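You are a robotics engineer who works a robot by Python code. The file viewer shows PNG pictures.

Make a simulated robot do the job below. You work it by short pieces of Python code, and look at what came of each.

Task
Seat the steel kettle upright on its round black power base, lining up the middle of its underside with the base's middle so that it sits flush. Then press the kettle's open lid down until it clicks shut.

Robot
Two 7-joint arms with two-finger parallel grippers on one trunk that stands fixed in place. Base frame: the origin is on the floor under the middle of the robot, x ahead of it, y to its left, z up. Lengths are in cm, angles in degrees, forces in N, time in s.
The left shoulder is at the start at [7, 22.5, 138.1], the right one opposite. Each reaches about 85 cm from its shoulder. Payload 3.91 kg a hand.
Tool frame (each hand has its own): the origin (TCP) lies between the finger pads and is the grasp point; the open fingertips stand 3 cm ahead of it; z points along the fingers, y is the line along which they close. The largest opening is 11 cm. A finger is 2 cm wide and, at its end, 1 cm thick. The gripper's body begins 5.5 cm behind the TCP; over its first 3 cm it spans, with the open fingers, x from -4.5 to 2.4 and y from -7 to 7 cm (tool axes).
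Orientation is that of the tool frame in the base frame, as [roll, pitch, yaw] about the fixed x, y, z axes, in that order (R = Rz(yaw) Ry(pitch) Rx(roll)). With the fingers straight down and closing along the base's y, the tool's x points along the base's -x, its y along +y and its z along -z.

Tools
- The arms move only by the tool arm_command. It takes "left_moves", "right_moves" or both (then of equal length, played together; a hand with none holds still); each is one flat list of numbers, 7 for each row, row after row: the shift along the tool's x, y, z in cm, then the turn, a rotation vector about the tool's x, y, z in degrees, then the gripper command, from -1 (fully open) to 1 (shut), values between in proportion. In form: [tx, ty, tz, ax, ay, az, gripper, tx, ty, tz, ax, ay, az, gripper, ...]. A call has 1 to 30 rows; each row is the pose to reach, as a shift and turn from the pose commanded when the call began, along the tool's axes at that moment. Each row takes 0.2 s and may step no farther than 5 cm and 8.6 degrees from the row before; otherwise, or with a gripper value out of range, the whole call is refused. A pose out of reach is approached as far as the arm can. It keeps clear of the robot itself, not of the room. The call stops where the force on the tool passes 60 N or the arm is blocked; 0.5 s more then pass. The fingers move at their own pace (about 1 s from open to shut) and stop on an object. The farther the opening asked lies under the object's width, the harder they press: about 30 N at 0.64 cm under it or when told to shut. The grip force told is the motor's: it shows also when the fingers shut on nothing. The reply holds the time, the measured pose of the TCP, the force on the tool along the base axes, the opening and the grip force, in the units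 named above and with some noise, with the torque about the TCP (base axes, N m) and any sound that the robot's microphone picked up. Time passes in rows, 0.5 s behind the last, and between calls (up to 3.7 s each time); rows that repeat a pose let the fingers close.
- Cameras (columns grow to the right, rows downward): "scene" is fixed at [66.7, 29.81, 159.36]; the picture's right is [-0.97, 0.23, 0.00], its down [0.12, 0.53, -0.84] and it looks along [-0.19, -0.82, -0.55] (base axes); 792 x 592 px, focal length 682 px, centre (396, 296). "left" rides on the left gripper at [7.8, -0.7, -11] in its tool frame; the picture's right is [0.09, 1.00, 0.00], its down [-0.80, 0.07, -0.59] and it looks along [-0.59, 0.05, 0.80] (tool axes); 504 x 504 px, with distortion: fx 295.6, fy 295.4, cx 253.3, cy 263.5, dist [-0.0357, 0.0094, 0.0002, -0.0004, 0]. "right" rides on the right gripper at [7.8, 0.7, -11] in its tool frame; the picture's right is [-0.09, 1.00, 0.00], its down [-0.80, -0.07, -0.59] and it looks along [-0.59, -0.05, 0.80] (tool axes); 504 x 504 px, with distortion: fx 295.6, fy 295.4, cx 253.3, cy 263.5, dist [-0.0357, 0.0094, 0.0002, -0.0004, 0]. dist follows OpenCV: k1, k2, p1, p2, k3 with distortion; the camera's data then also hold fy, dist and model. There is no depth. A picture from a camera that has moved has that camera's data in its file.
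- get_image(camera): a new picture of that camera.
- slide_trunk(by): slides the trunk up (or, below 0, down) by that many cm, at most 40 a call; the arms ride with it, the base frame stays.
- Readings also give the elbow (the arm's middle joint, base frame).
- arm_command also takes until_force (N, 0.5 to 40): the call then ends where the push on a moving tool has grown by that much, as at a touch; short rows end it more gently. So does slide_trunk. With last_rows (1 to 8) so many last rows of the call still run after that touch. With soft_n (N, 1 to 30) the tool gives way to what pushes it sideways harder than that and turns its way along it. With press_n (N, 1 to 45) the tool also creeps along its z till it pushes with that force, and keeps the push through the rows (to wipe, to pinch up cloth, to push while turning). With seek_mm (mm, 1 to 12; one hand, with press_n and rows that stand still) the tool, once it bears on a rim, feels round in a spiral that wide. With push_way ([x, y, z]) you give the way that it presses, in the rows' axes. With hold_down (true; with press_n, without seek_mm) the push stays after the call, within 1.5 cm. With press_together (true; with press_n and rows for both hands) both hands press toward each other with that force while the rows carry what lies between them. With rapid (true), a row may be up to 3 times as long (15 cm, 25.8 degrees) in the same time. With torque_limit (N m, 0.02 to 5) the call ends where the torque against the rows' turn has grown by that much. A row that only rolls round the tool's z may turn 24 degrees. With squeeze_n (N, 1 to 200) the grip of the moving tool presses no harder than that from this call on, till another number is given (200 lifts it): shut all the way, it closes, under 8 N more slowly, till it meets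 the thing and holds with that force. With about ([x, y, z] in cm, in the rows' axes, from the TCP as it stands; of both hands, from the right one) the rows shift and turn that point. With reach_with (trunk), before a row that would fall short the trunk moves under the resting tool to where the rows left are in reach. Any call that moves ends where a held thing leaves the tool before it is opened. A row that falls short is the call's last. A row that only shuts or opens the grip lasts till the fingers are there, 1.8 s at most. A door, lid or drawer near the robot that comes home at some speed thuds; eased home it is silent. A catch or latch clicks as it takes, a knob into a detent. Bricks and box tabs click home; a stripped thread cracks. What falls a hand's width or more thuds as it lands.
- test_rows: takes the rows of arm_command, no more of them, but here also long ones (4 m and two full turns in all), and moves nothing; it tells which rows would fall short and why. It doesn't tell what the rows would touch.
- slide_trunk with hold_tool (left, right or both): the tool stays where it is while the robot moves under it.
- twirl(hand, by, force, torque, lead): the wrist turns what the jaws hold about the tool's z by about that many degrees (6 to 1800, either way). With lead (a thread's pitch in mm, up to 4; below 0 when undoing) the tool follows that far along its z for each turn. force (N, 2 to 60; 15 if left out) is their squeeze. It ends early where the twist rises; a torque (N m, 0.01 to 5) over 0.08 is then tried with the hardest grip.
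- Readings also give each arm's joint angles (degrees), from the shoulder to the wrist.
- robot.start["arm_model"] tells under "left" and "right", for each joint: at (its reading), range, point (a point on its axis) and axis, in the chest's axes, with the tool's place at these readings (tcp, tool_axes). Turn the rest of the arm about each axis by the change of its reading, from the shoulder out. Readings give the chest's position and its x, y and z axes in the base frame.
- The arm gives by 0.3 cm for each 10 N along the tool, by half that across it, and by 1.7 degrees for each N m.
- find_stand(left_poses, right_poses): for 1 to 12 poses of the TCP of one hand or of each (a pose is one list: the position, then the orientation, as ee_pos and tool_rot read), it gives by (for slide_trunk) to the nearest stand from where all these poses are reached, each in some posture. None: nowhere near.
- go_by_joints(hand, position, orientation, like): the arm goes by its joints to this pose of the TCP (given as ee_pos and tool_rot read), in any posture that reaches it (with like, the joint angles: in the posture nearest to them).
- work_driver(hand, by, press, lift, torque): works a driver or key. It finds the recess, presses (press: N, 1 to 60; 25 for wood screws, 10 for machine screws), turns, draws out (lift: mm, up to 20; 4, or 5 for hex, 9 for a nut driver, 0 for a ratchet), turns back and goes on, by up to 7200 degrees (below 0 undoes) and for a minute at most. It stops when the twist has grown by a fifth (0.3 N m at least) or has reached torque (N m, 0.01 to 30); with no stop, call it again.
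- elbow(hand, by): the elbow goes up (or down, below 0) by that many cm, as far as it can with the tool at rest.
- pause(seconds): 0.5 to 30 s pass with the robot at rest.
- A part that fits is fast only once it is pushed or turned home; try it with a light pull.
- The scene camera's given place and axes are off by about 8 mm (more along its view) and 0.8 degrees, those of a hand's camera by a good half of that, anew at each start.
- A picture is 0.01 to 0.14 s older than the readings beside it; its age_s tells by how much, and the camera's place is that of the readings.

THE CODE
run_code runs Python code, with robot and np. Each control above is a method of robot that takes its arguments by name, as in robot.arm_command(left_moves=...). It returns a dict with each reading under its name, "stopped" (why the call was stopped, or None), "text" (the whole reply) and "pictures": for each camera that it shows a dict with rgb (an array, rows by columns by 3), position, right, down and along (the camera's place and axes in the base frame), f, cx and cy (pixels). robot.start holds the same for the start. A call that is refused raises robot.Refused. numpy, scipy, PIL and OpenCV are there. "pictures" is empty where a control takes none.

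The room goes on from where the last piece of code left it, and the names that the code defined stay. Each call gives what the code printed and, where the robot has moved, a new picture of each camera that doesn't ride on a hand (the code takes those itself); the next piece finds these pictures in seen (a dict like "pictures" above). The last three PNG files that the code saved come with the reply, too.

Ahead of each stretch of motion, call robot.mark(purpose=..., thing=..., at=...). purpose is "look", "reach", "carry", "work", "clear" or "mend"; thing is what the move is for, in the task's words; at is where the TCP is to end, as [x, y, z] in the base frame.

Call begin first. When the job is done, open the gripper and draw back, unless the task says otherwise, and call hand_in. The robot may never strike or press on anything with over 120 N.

Request:
begin()

```text
The code runs in /workdir/runs/start0.
t: 0.0
left_ee_pos: [43.86, -6.73, 134.64]
left_tool_rot: [180.0, 0.0, 179.9]
left_force: [0.7, 0.1, 0.1]
left_moment: [-0.01, -0.01, 0.01]
left_opening: 10.99
left_finger_force: 0.1
left_joint angles: [136.3, -2.9, -105.8, 78.1, -83.7, 48.7, 167.2]
left_elbow: [27.89, 19.02, 159.05]
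right_ee_pos: [36.56, -41.04, 132.67]
right_tool_rot: [179.9, 0.0, -179.9]
right_force: [0.1, 0.5, -0.1]
right_moment: [0.03, -0.01, -0.01]
right_opening: 10.99
right_finger_force: 0.0
right_joint angles: [7.1, 133.9, 3.7, 113.1, -80.8, 44.2, 115.5]
right_elbow: [6.33, -43.99, 158.84]
trunk travel left (down, up): [-87.6, 6.4]
chest position: [0.56, -0.18, 138.04]
chest axes: [[1.0, 0.0004, -0.0032], [-0.0004, 1.0, 0.0021], [0.0032, -0.0021, 1.0]]
at 0 s; pictures: scene
```

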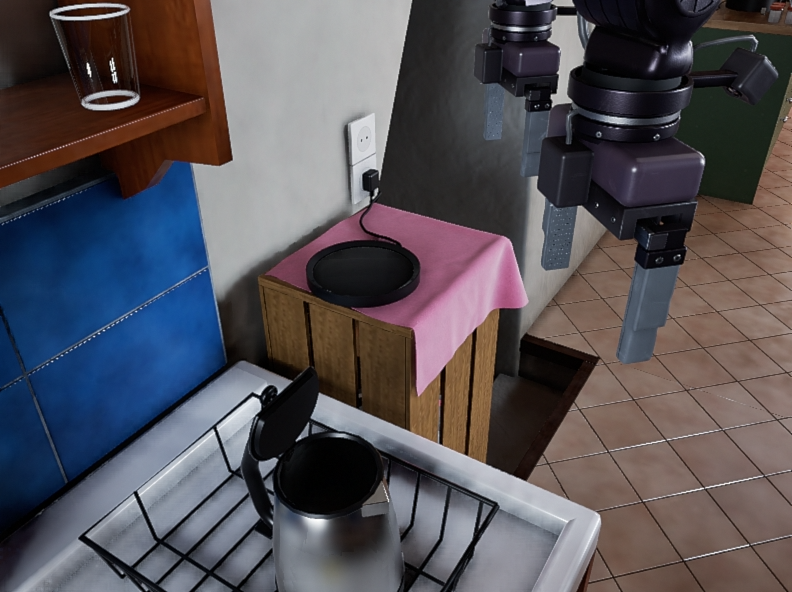

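```python
from PIL import Image
import json
print(robot.start.keys())
print(robot.start['arm_model'])
P={}
for c in ['scene','left','right']:
    r=robot.get_image(camera=c)
    p=r['pictures'][c]; P[c]=p
    print(c,{k:v for k,v in p.items() if k!='rgb'})
    im=Image.fromarray(p['rgb']); im=im.resize((im.width*2,im.height*2),Image.LANCZOS); im.save(f'{c}0.png')
```

```text
dict_keys(['stopped', 'text', 't', 'left_ee_pos', 'left_tool_rot', 'left_force', 'left_moment', 'left_opening', 'left_finger_force', 'left_joint angles', 'left_elbow', 'right_ee_pos', 'right_tool_rot', 'right_force', 'right_moment', 'right_opening', 'right_finger_force', 'right_joint angles', 'right_elbow', 'trunk travel left (down, up)', 'chest position', 'chest axes', 'pictures', 'arm_model'])
{'left': {'at': [136.34, -2.94, -105.79, 78.1, -83.67, 48.7, 167.17], 'range': [[-66.0, 170.0], [-23.0, 147.0], [-147.0, 147.0], [2.0, 144.0], [-84.0, 84.0], [-115.0, 115.0], [-172.0, 172.0]], 'point': [[6.56, 15.79, 0.01], [6.56, 22.79, -0.01], [12.74, 22.34, 6.52], [27.5, 19.37, 21.29], [37.37, -7.43, 20.9], [42.9, -6.2, 15.98], [42.93, -6.23, 10.48]], 'axis': [[0.0, -1.0, 0.0021], [-0.7256, 0.0014, 0.6881], [-0.6872, 0.0497, -0.7248], [0.7078, 0.2703, -0.6526], [-0.6387, -0.1496, -0.7548], [-0.2219, 0.9751, -0.0056], [-0.0065, 0.0042, 1.0]], 'slides': [False, False, False, False, False, False, False], 'tcp': [43.02, -6.28, -3.02], 'tool_axes': [[-1.0, 0.0001, -0.0065], [0.0001, 1.0, -0.0042], [0.0065, -0.0042, -1.0]]}, 'right': {'at': [7.13, 133.85, 3.73, 113.05, -80.79, 44.24, 115.45], 'range': [[-66.0, 170.0], [-23.0, 147.0], [-147.0, 147.0], [2.0, 144.0], [-84.0, 84.0], [-115.0, 115.0], [-172.0, 172.0]], 'point': [[6.55, -15.21, 0.07], [6.55, -22.21, 0.09], [5.76, -28.69, 6.29], [5.87, -43.71, 21.1], [33.27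, -35.77, 19.36], [35.55, -40.51, 14.02], [35.59, -40.53, 8.52]], 'axis': [[0.0, -1.0, 0.0021], [-0.9919, -0.0003, -0.1274], [-0.0883, -0.7197, 0.6887], [-0.1562, 0.6928, 0.704], [0.304, -0.6444, 0.7017], [0.9026, 0.4304, 0.0041], [0.0062, -0.0033, -1.0]], 'slides': [False, False, False, False, False, False, False], 'tcp': [35.67, -40.58, -4.98], 'tool_axes': [[-1.0, -0.0007, -0.0062], [-0.0007, 1.0, -0.0033], [0.0062, -0.0033, -1.0]]}}
scene {'position': array([ 66.7 ,  29.81, 159.36]), 'right': array([-0.9737,  0.228 ,  0.    ]), 'down': array([ 0.1246,  0.5318, -0.8376]), 'along': array([-0.191 , -0.8156, -0.5462]), 'f': 682.5, 'cx': 396.0, 'cy': 296.0, 'age_s': 0.082}
left {'position': array([ 35.95,  -7.57, 145.62]), 'right': array([-8.850e-02,  9.961e-01, -6.000e-04]), 'down': array([0.8001, 0.0714, 0.5956]), 'along': array([ 0.5933,  0.0522, -0.8033]), 'f': 295.6, 'cx': 253.3, 'cy': 263.5, 'fy': 295.4, 'dist': array([-0.0357,  0.0094,  0.0002, -0.0004,  0.    ]), 'model': 'radial', 'age_s': 0.099}
right {'position': array([ 28.96, -40.56, 143.67]), 'right': array([8.740e-02, 9.962e-01, 8.000e-04]), 'down': array([ 0.801 , -0.0707,  0.5945]), 'along': array([ 0.5922, -0.0514, -0.8041]), 'f': 295.6, 'cx': 253.3, 'cy': 263.5, 'fy': 295.4, 'dist': array([-0.0357,  0.0094,  0.0002, -0.0004,  0.    ]), 'model': 'radial', 'age_s': 0.09}
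at 0 s; pictures: scene0.png, left0.png, right0.png
```

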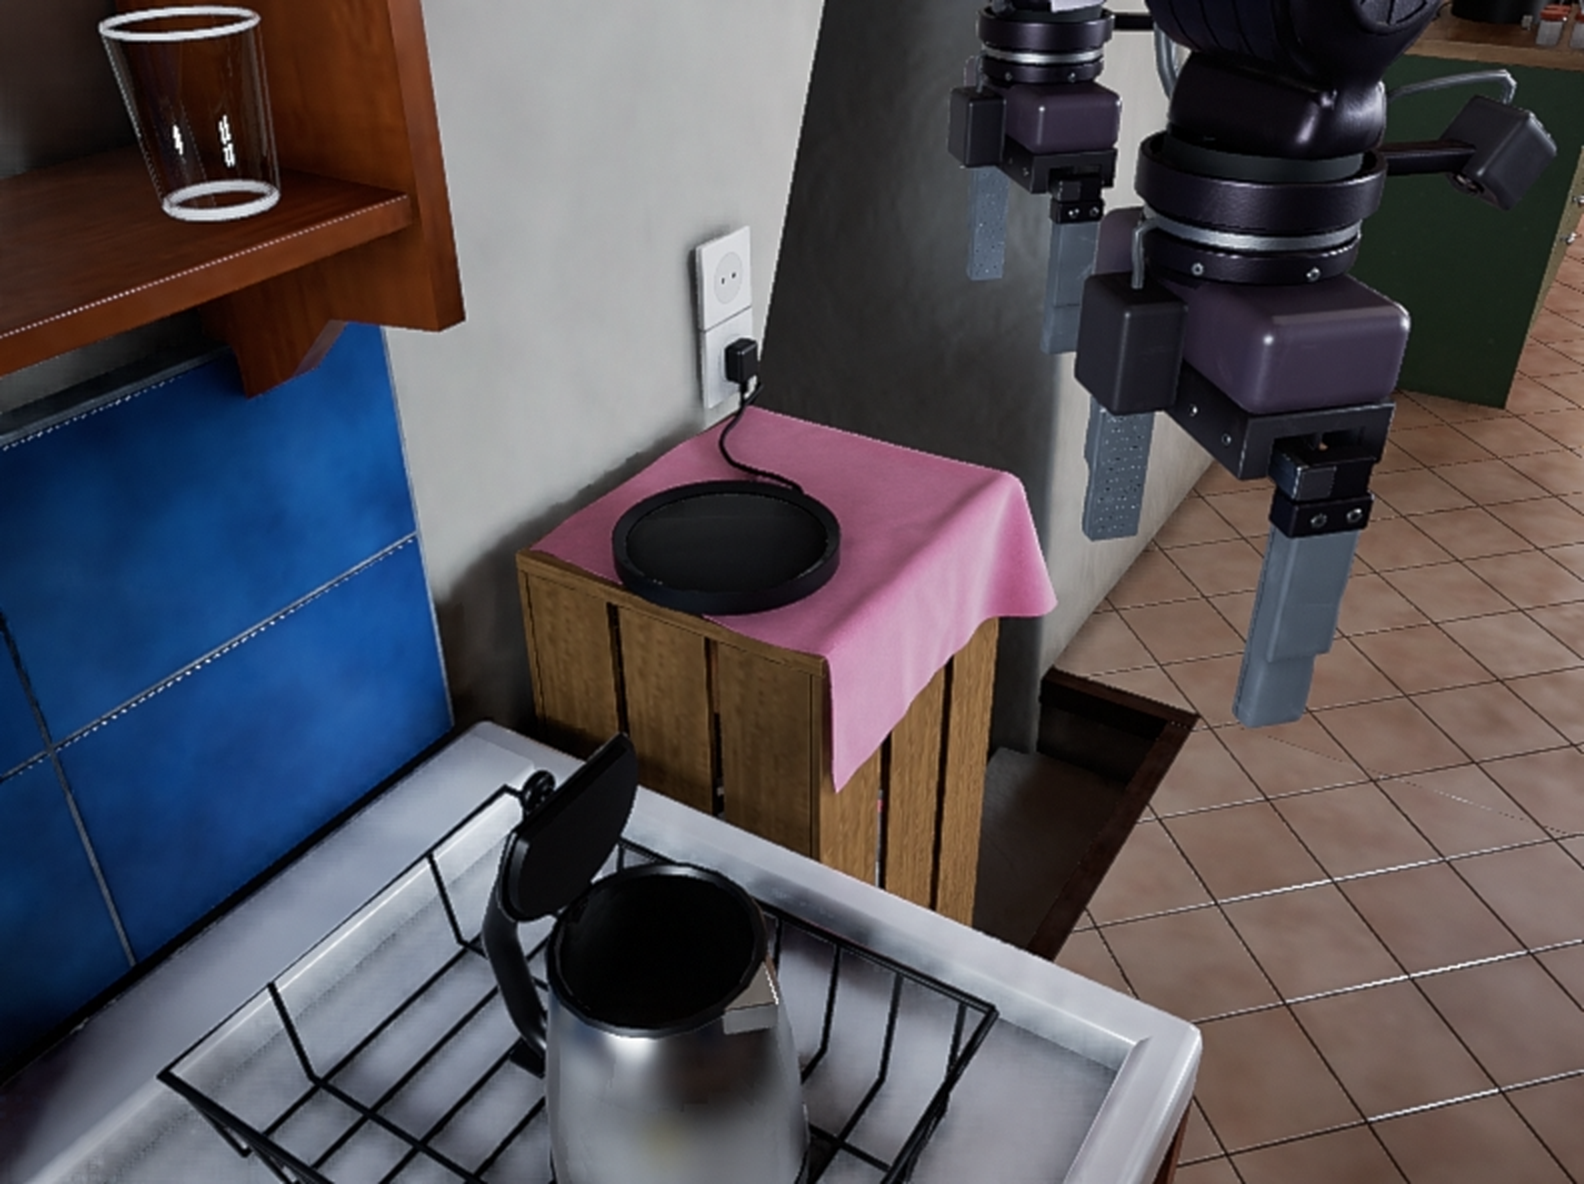

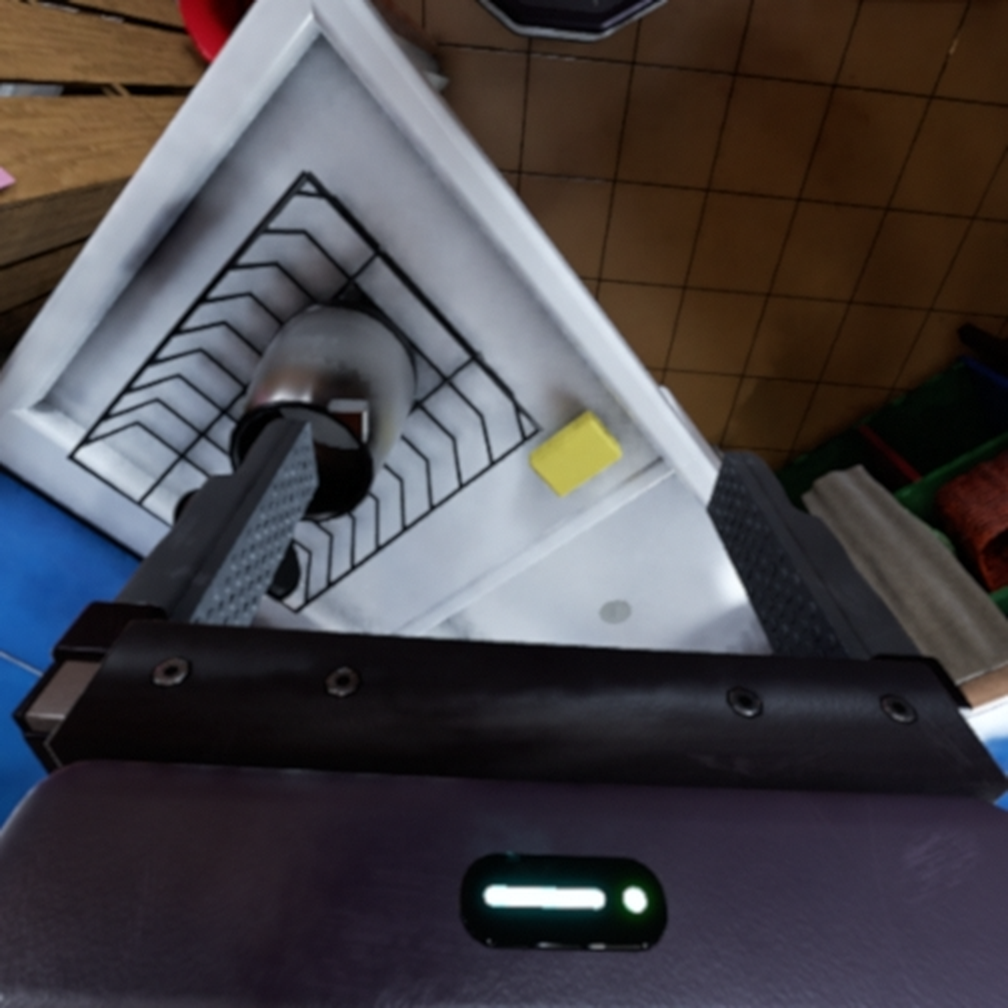

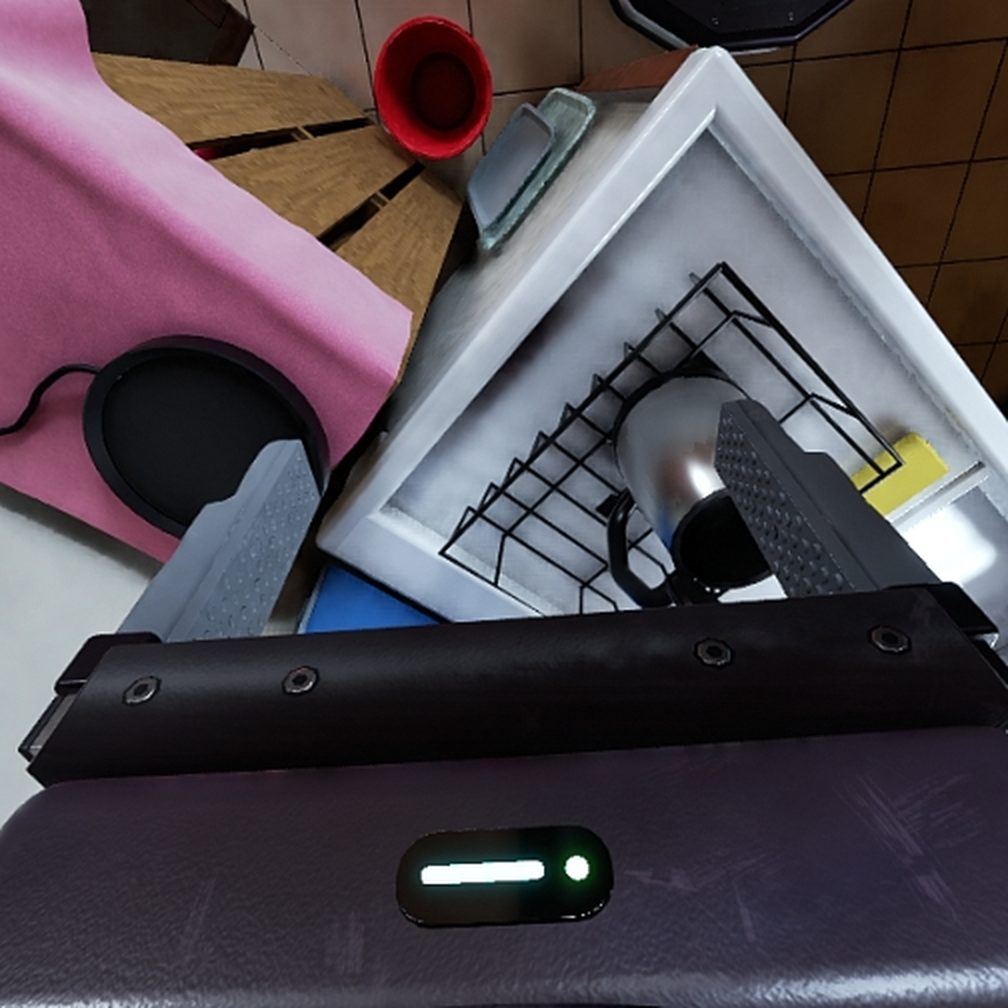

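```python
import cv2
from scipy.spatial.transform import Rotation as Rot
from scipy.optimize import least_squares
def ray(p,u,v):
    if 'dist' in p:
        K=np.array([[p['f'],0,p['cx']],[0,p['fy'],p['cy']],[0,0,1]])
        x,y=cv2.undistortPoints(np.array([[[u,v]]],float),K,np.array(p['dist']))[0,0]
    else:
        x,y=(u-p['cx'])/p['f'],(v-p['cy'])/p['f']
    d=np.array(p['along'])+x*np.array(p['right'])+y*np.array(p['down'])
    return np.array(p['position'],float),d/np.linalg.norm(d)
def proj(p,X):
    X=np.atleast_2d(X)-np.array(p['position'])
    z=X@np.array(p['along']); x=X@np.array(p['right'])/z; y=X@np.array(p['down'])/z
    if 'dist' in p:
        k1,k2,p1,p2,k3=p['dist']; r2=x*x+y*y; s=1+k1*r2+k2*r2*r2+k3*r2**3
        x,y=x*s+2*p1*x*y+p2*(r2+2*x*x), y*s+p1*(r2+2*y*y)+2*p2*x*y
        return np.c_[p['cx']+p['f']*x,p['cy']+p['fy']*y]
    return np.c_[p['cx']+p['f']*x,p['cy']+p['f']*y]
def tri(*obs):
    A=np.zeros((3,3));b=np.zeros(3);L=[]
    for p,u,v in obs:
        o,d=ray(p,u,v);M=np.eye(3)-np.outer(d,d);A+=M;b+=M@o;L.append((o,M))
    X=np.linalg.solve(A,b)
    return X.round(2),[round(float(np.linalg.norm(M@(X-o))),2) for o,M in L]
def onz(p,u,v,z):
    o,d=ray(p,u,v);return o+d*(z-o[2])/d[2]
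def crop(p,x0,y0,x1,y1,s,name,gamma=1,pts=None):
    a=p['rgb'][y0:y1,x0:x1].astype(float)/255
    a=(a**gamma*255).astype(np.uint8)
    a=cv2.resize(a,None,fx=s,fy=s,interpolation=cv2.INTER_CUBIC)
    st=10 if s>=6 else 20
    for x in range((x0//st+1)*st,x1,st):
        X=int((x-x0+.5)*s);cv2.line(a,(X,0),(X,8),(255,255,0),1);cv2.putText(a,str(x),(X-12,20),0,0.38,(255,255,0),1)
    for y in range((y0//st+1)*st,y1,st):
        Y=int((y-y0+.5)*s);cv2.line(a,(0,Y),(8,Y),(255,255,0),1);cv2.putText(a,str(y),(10,Y+4),0,0.38,(255,255,0),1)
    if pts is not None:
        for u,v in pts:
            if abs(u)<1e4 and abs(v)<1e4: cv2.circle(a,(int((u-x0+.5)*s),int((v-y0+.5)*s)),1,(0,255,0),-1)
    Image.fromarray(a).save(name)
crop(P['scene'],220,350,430,592,5,'a.png',0.6)
crop(P['right'],280,160,420,320,7,'b.png',0.6)
crop(P['left'],70,130,230,320,6,'c.png',0.6)
S,L,R=P['scene'],P['left'],P['right']
print('rack corner near',tri((S,498,505),(L,153,87),(R,361,132)))
print('rack corner far right',tri((S,253,393),(L,35,229),(R,221,276)))
print('sink corner',tri((S,598,514),(R,357,24)))
```

```text
rack corner near (array([ 41.88, -23.18,  90.99]), [0.67, 0.55, 0.27])
rack corner far right (array([ 70.32, -51.18,  91.43]), [0.58, 0.57, 0.33])
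sink corner (array([ 26.65, -23.63,  84.38]), [0.46, 0.46])
at 0 s; pictures: a.png, b.png, c.png
```

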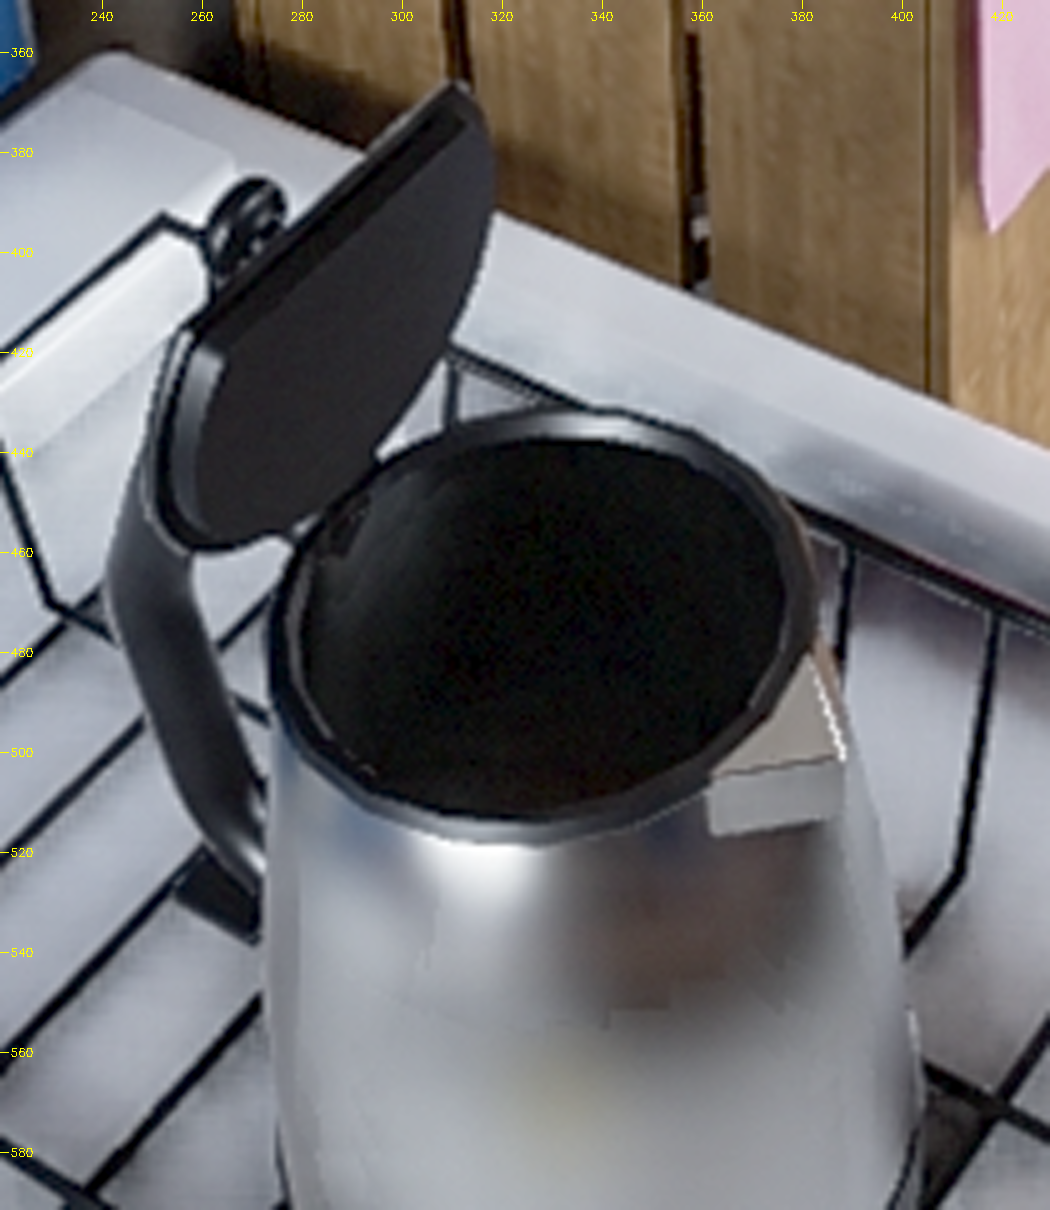

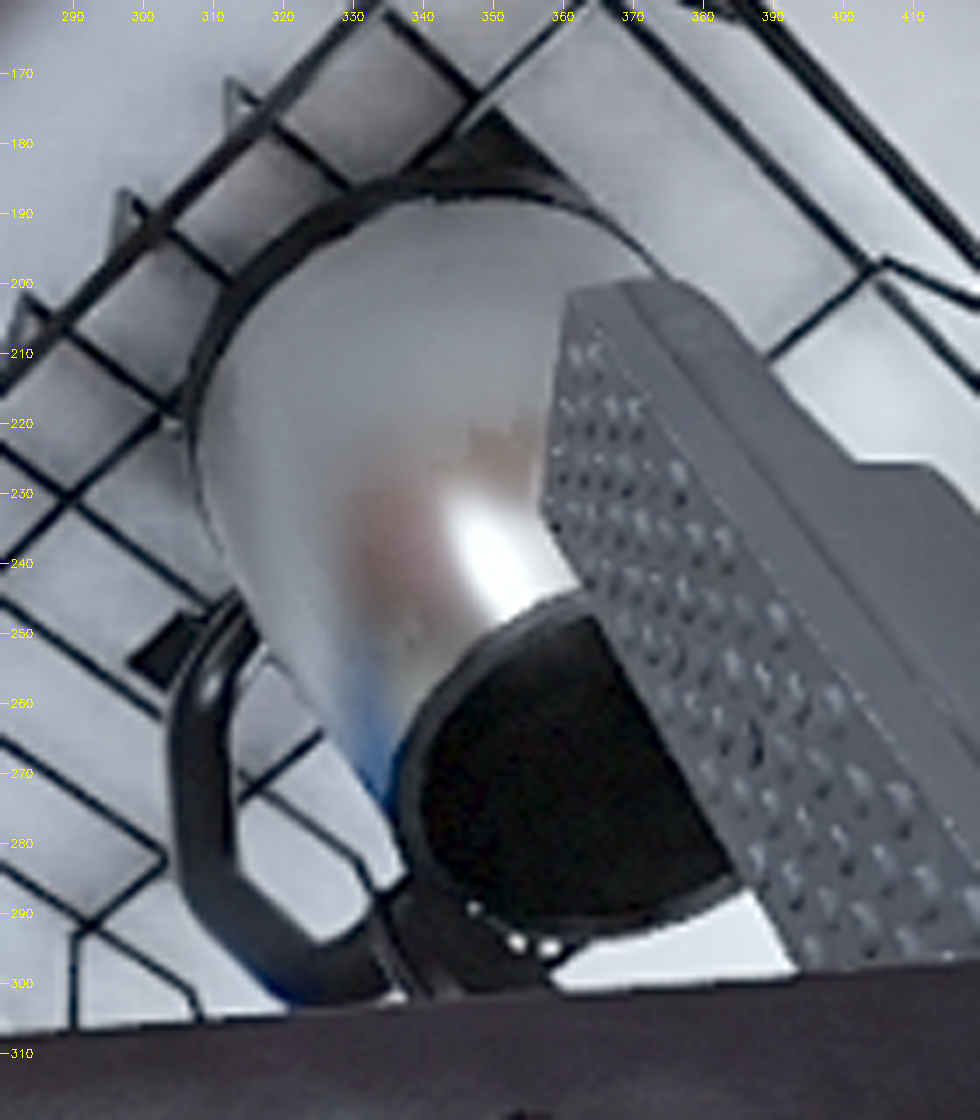

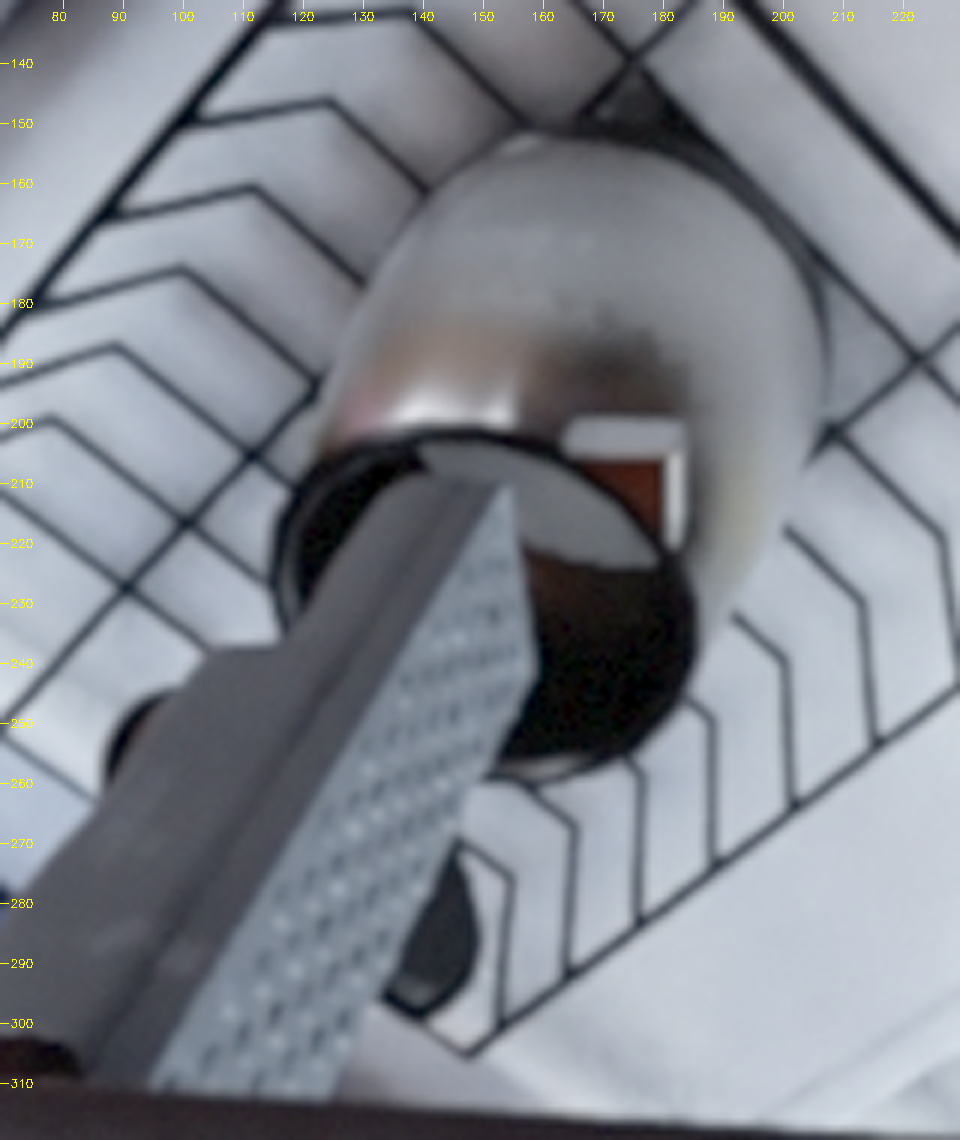

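```python
def cp(x0,y0,s,pts): return [(x0+x/s-.5,y0+y/s-.5) for x,y in pts]
def fitcircle(obs,x0):
    def res(q):
        out=[]
        for p,pts in obs:
            for u,v in pts:
                X=onz(p,u,v,q[2]);out.append(np.hypot(X[0]-q[0],X[1]-q[1])-q[3])
        return out
    r=least_squares(res,x0);return r.x.round(2),np.std(r.fun).round(3)
def circ(c,r,n=60):
    t=np.linspace(0,2*np.pi,n,endpoint=False);return np.c_[c[0]+r*np.cos(t),c[1]+r*np.sin(t),c[2]+0*t]
sp=cp(220,350,5,[(570,408),(690,428),(770,483),(812,560),(810,650),(700,780),(600,826),(480,835),(350,795),(285,720),(268,640),(290,555),(440,428)])
rp=cp(280,160,7,[(580,590),(490,628),(420,700),(392,790),(405,865),(580,938),(680,925),(740,895)])
lp=cp(70,130,6,[(275,590),(285,520),(330,458),(450,428),(560,448),(660,530),(695,620),(680,710),(620,760),(530,783)])
print(fitcircle([(S,sp),(R,rp),(L,lp)],[60,-20,105,6]))
print(fitcircle([(R,rp),(L,lp)],[60,-20,105,6]))
print(fitcircle([(S,sp),(R,rp)],[60,-20,105,6]))
print('spout',tri((S,*cp(220,350,5,[(843,760)])[0]),(L,*cp(70,130,6,[(672,455)])[0])))
print('switch',tri((S,*cp(220,350,5,[(175,890)])[0]),(R,*cp(280,160,7,[(160,690)])[0])))
crop(S,280,190,450,330,6,'a.png',0.5)
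crop(R,20,150,190,290,6,'b.png',0.5)
```

```text
(array([ 62.29, -22.66, 102.57,   5.97]), np.float64(0.277))
(array([ 63.13, -22.81, 101.73,   5.93]), np.float64(0.116))
(array([ 62.1 , -22.7 , 102.51,   6.07]), np.float64(0.133))
spout (array([ 56.82, -16.81, 103.12]), [0.26, 0.26])
switch (array([ 71.71, -32.04,  84.41]), [0.28, 0.28])
at 0 s; pictures: a.png, b.png
```

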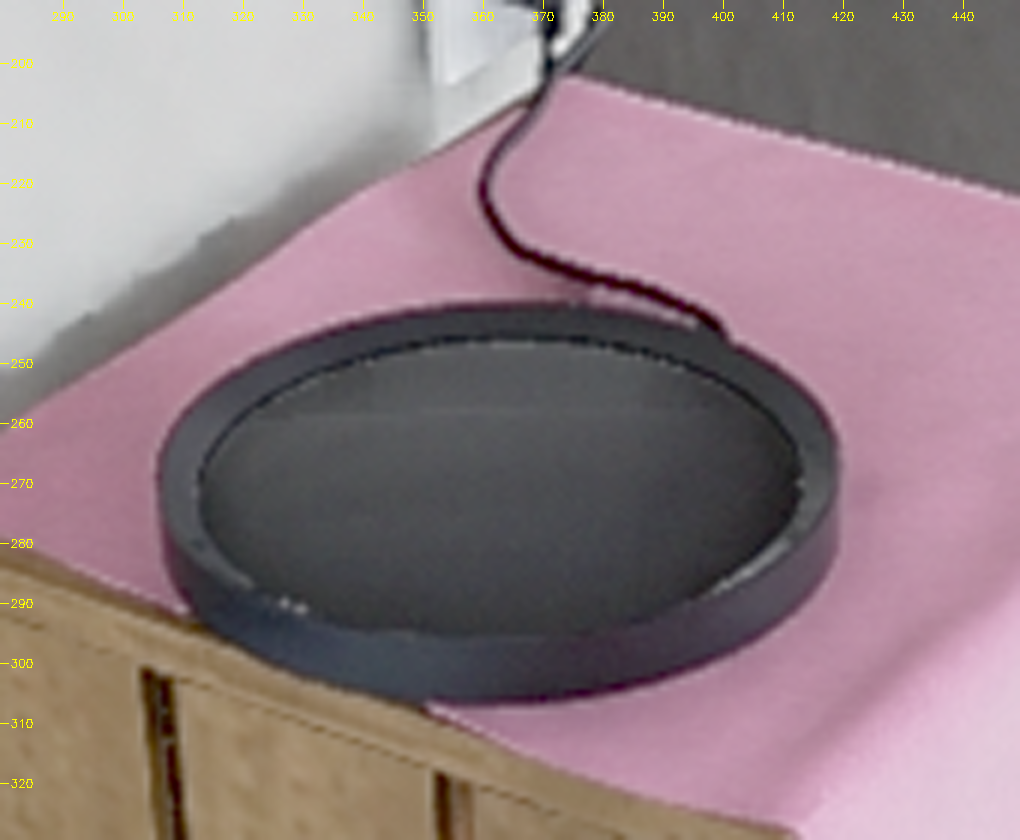

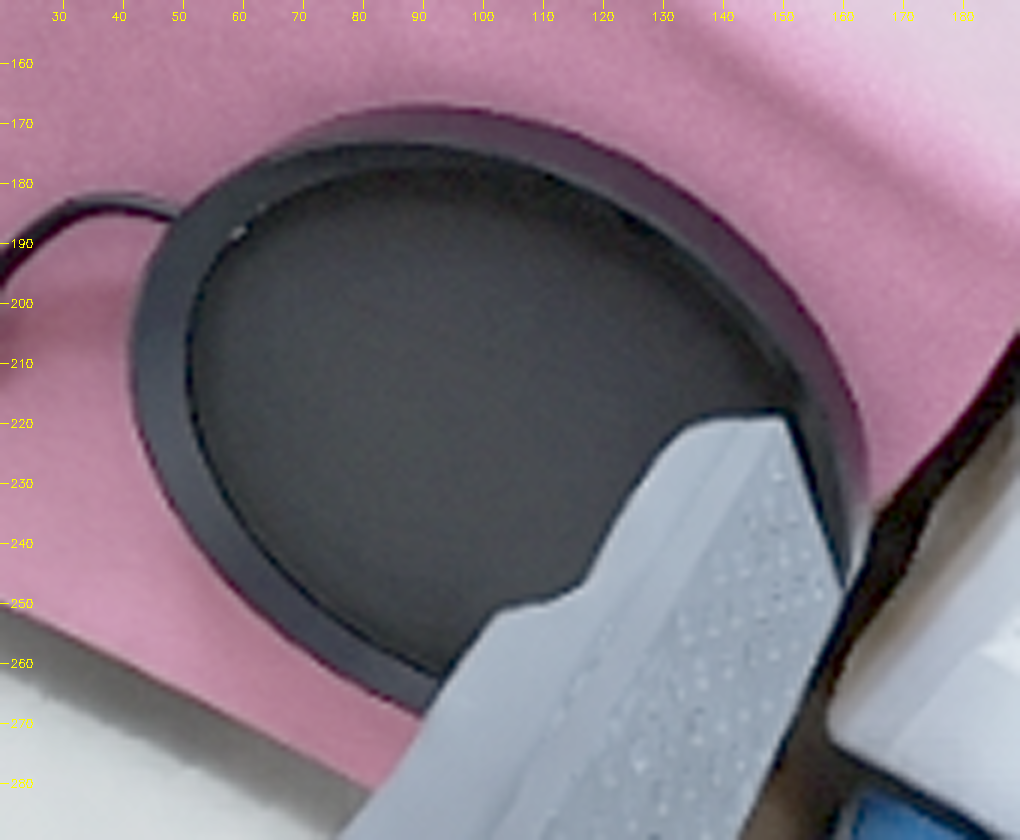

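```python
sb=cp(280,190,6,[(157,480),(180,420),(250,362),(380,316),(520,300),(650,315),(760,360),(820,410),(840,470)])
rb=cp(20,150,6,[(130,370),(140,270),(185,205),(270,160),(390,142),(520,160),(640,215),(740,295),(150,470),(210,570),(300,650),(410,713)])
print('outer top',fitcircle([(S,sb),(R,rb)],[50,-70,100,9]))
sbi=cp(280,190,6,[(200,480),(240,420),(350,363),(500,338),(650,355),(760,410),(800,470)])
rbi=cp(20,150,6,[(188,370),(200,280),(215,480),(280,570),(360,640),(430,675)])
print('inner',fitcircle([(S,sbi),(R,rbi)],[50,-70,100,9]))
sbb=cp(280,190,6,[(190,610),(300,680),(420,705),(520,707),(640,690),(760,635),(830,560)])
rbb=cp(20,150,6,[(340,115),(420,103),(520,115),(640,160),(760,250),(835,360),(868,470)])
print('bottom',fitcircle([(S,sbb),(R,rbb)],[50,-70,100,9]))
C=np.array([62.4,-22.7,102.3])
for nm,X in [('spout',[56.82,-16.81]),('switch',[71.71,-32.04])]:
    print(nm,np.degrees(np.arctan2(X[1]-C[1],X[0]-C[0])))
def onplane(p,u,v,C,ang):
    h=np.array([np.cos(np.radians(ang)),np.sin(np.radians(ang)),0]);n=np.array([-h[1],h[0],0])
    o,d=ray(p,u,v);X=o+d*((C-o)@n)/(d@n);return round((X-C)@h,2),round(X[2],2)
for ang in [-42,-46,-50]:
    print(ang)
    print(' S handle',[onplane(S,u,v,np.array([62.1,-22.7,102.5]),ang) for u,v in cp(220,350,5,[(165,490),(148,575),(180,700),(215,800),(255,860)])])
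    print(' R handle',[onplane(R,u,v,np.array([62.1,-22.7,102.5]),ang) for u,v in cp(280,160,7,[(375,950),(320,980),(270,950),(208,880),(200,750),(210,680),(240,620)])])
    print(' S lid top, knob',[onplane(S,u,v,np.array([62.1,-22.7,102.5]),ang) for u,v in cp(220,350,5,[(310,215),(245,220),(335,500)])])
```

```text
outer top (array([ 50.2 , -67.44, 101.44,   9.23]), np.float64(0.494))
inner (array([ 50.16, -67.19, 100.49,   8.67]), np.float64(0.499))
bottom (array([ 50.1 , -66.75,  99.27,   8.99]), np.float64(0.244))
spout 133.45184230102203
switch -45.09216471328962
-42
 S handle [(np.float64(10.64), np.float64(100.8)), (np.float64(11.65), np.float64(97.44)), (np.float64(11.27), np.float64(93.24)), (np.float64(10.63), np.float64(89.9)), (np.float64(9.59), np.float64(88.24))]
 R handle [(np.float64(8.87), np.float64(101.8)), (np.float64(10.85), np.float64(101.32)), (np.float64(12.23), np.float64(98.87)), (np.float64(13.85), np.float64(94.23)), (np.float64(12.95), np.float64(88.39)), (np.float64(11.83), np.float64(85.57)), (np.float64(9.99), np.float64(84.05))]
 S lid top, knob [(np.float64(5.22), np.float64(111.56)), (np.float64(7.05), np.float64(110.65)), (np.float64(5.49), np.float64(103.02))]
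-46
 S handle [(np.float64(11.48), np.float64(99.68)), (np.float64(12.58), np.float64(96.15)), (np.float64(12.17), np.float64(91.91)), (np.float64(11.47), np.float64(88.58)), (np.float64(10.32), np.float64(87.02))]
 R handle [(np.float64(8.53), np.float64(102.5)), (np.float64(10.39), np.float64(102.18)), (np.float64(11.69), np.float64(99.9)), (np.float64(13.19), np.float64(95.51)), (np.float64(12.35), np.float64(89.73)), (np.float64(11.31), np.float64(86.86)), (np.float64(9.59), np.float64(85.18))]
 S lid top, knob [(np.float64(5.57), np.float64(111.12)), (np.float64(7.55), np.float64(110.04)), (np.float64(5.87), np.float64(102.47))]
-50
 S handle [(np.float64(12.52), np.float64(98.37)), (np.float64(13.76), np.float64(94.63)), (np.float64(13.29), np.float64(90.33)), (np.float64(12.51), np.float64(87.03)), (np.float64(11.23), np.float64(85.6))]
 R handle [(np.float64(8.25), np.float64(103.16)), (np.float64(10.02), np.float64(102.98)), (np.float64(11.24), np.float64(100.85)), (np.float64(12.65), np.float64(96.68)), (np.float64(11.87), np.float64(90.96)), (np.float64(10.89), np.float64(88.05)), (np.float64(9.26), np.float64(86.22))]
 S lid top, knob [(np.float64(6.01), np.float64(110.61)), (np.float64(8.17), np.float64(109.33)), (np.float64(6.33), np.float64(101.84))]
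at 0 s; pictures: none, as the robot has not moved
```

```python
w=np.array([1,-1,0])/2**.5; al=np.array([1,1,0])/2**.5
def ww(X): return np.array([X@w,X@al,X[2]]).round(1)
for nm,u,v,z in [('cab back-left',259,277,99.3),('cloth back-right',375,203,99.3),('cab front-left',413,329,99.3),('front-right',508,238,99.3),('sink back corner',241,360,84.4),('tile bottom',226,365,84.4),('tile bottom2',0,540,84.4),('sink front',598,514,84.4)]:
    X=onz(S,u,v,z);print(nm,X.round(1),ww(X))
crop(S,520,190,700,380,6,'a.png',0.7)
crop(S,460,60,580,200,8,'b.png',0.7)
crop(R,100,180,440,340,4,'c.png',0.7)
```

```text
cab back-left [ 66.8 -70.8  99.3] [97.3 -2.8 99.3]
cloth back-right [ 42.  -94.6  99.3] [ 96.6 -37.2  99.3]
cab front-left [ 45.3 -50.5  99.3] [67.7 -3.7 99.3]
front-right [ 21.  -74.3  99.3] [ 67.4 -37.7  99.3]
sink back corner [ 71.7 -68.3  84.4] [99.   2.4 84.4]
tile bottom [ 74.3 -67.5  84.4] [100.3   4.9  84.4]
tile bottom2 [103.8 -37.4  84.4] [99.8 47.  84.4]
sink front [ 26.2 -23.5  84.4] [35.1  2.  84.4]
at 0 s; pictures: a.png, b.png, c.png
```

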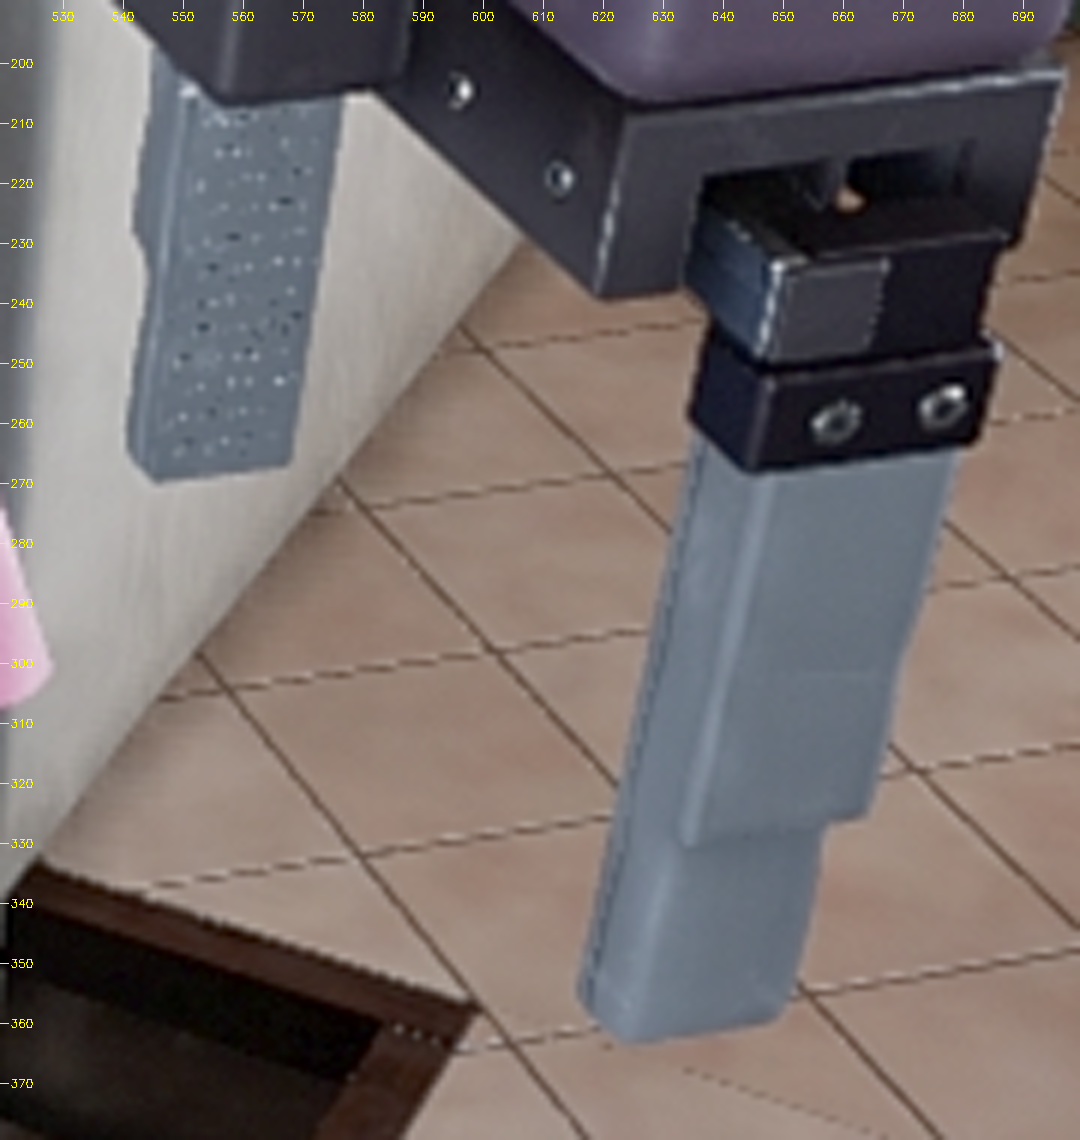

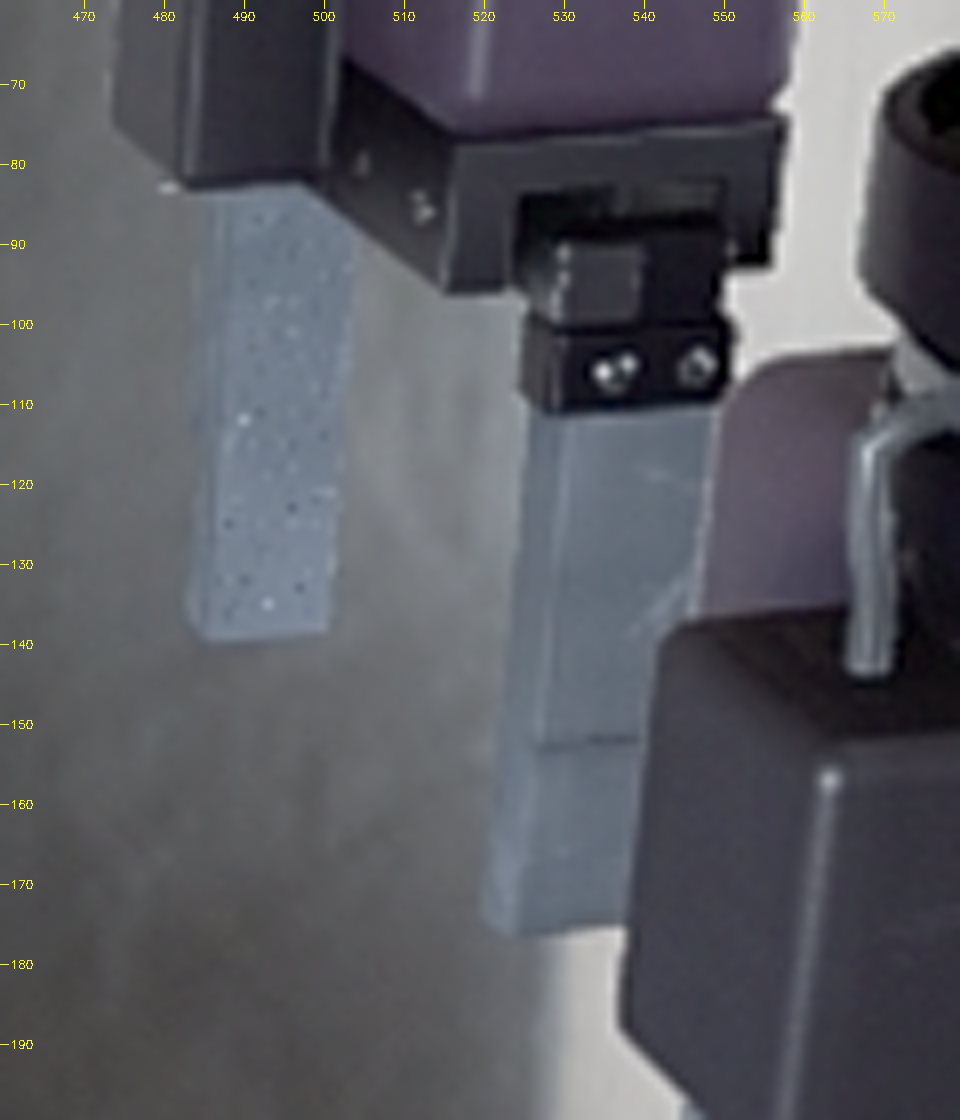

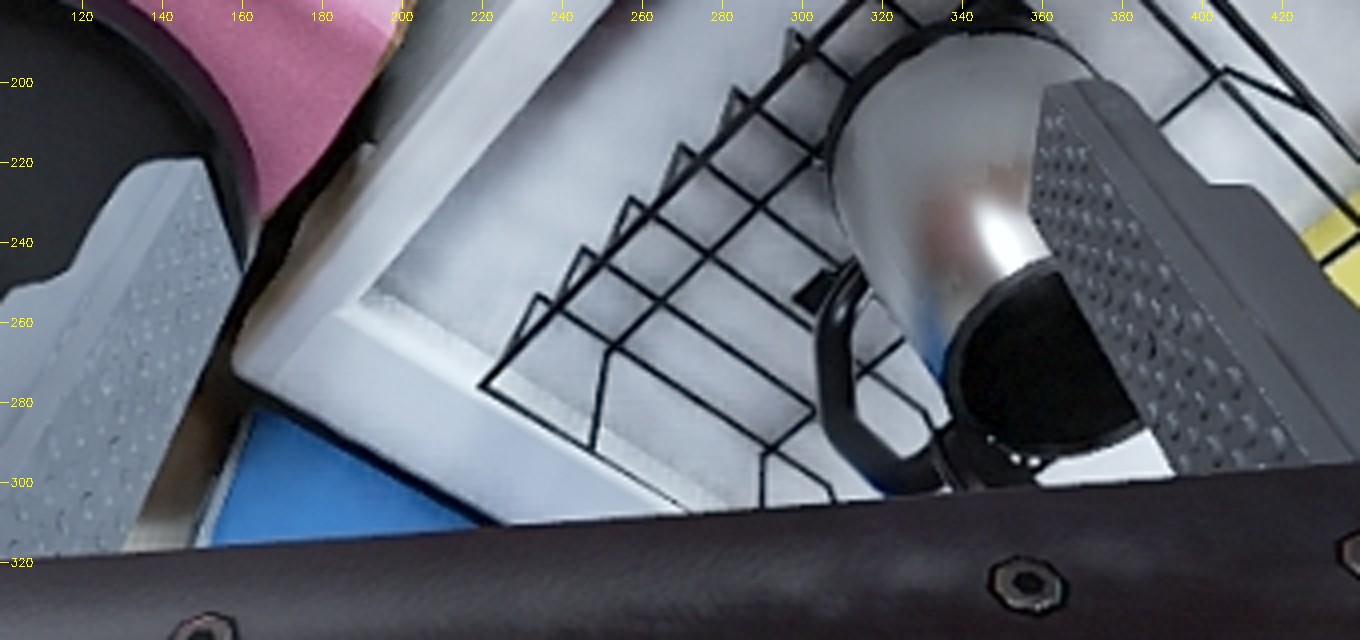

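```python
def pose(r,h): return np.array(r[h+'_ee_pos'],float),Rot.from_euler('xyz',r[h+'_tool_rot'],degrees=True).as_matrix()
rs=[robot.get_image(camera='right') for i in range(4)]
print(rs[0]['text'])
for r in rs: print(r.get('right_ee_pos'),r.get('right_tool_rot'),r['pictures']['right']['position'])
pl,Rl=pose(robot.start,'left');pr,Rr=pose(robot.start,'right')
def T(p,R,x): return p+R@np.array(x,float)
print(proj(S,[T(pl,Rl,[-1,-5.5,3]),T(pl,Rl,[1,-5.5,3]),T(pl,Rl,[-1,6.5,3]),T(pl,Rl,[1,6.5,3])]),cp(520,190,6,[(153,483),(292,465),(622,1045),(782,1018)]))
print(proj(S,[T(pr,Rr,[-1,-5.5,3]),T(pr,Rr,[1,-5.5,3]),T(pr,Rr,[-1,6.5,3])]),cp(460,60,8,[(205,642),(330,633),(510,937)]))
print(proj(R,[T(pr,Rr,[1,-5.5,3]),T(pr,Rr,[-1,-5.5,3]),T(pr,Rr,[1,5.5,3]),T(pr,Rr,[-1,5.5,3])]),cp(100,180,4,[(201,158),(242,272),(1046,88),(1030,213)]))
crop(L,20,70,290,320,4,'a.png',0.8)
crop(R,210,110,470,320,4,'b.png',0.8)
crop(S,60,370,520,592,3,'c.png',0.8)
```

```text
taken
None None [ 28.96 -40.56 143.67]
None None [ 28.96 -40.56 143.67]
None None [ 28.96 -40.56 143.67]
None None [ 28.96 -40.56 143.67]
[[544.83526019 272.29237482]
 [568.42094804 269.33172106]
 [620.40069902 366.44674649]
 [648.56379756 362.02228886]] [(545.0, 270.0), (568.1666666666666, 267.0), (623.1666666666666, 363.66666666666663), (649.8333333333334, 359.16666666666663)]
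[[484.98016259 138.85686758]
 [500.30906497 137.5438058 ]
 [522.05107135 176.59789439]] [(485.125, 139.75), (500.75, 138.625), (523.25, 176.625)]
[[150.9569731  213.93288663]
 [161.2273772  245.66572673]
 [363.04493787 196.67052487]
 [358.4050981  230.75839472]] [(149.75, 219.0), (160.0, 247.5), (361.0, 201.5), (357.0, 232.75)]
at 0 s; pictures: a.png, b.png, c.png
```

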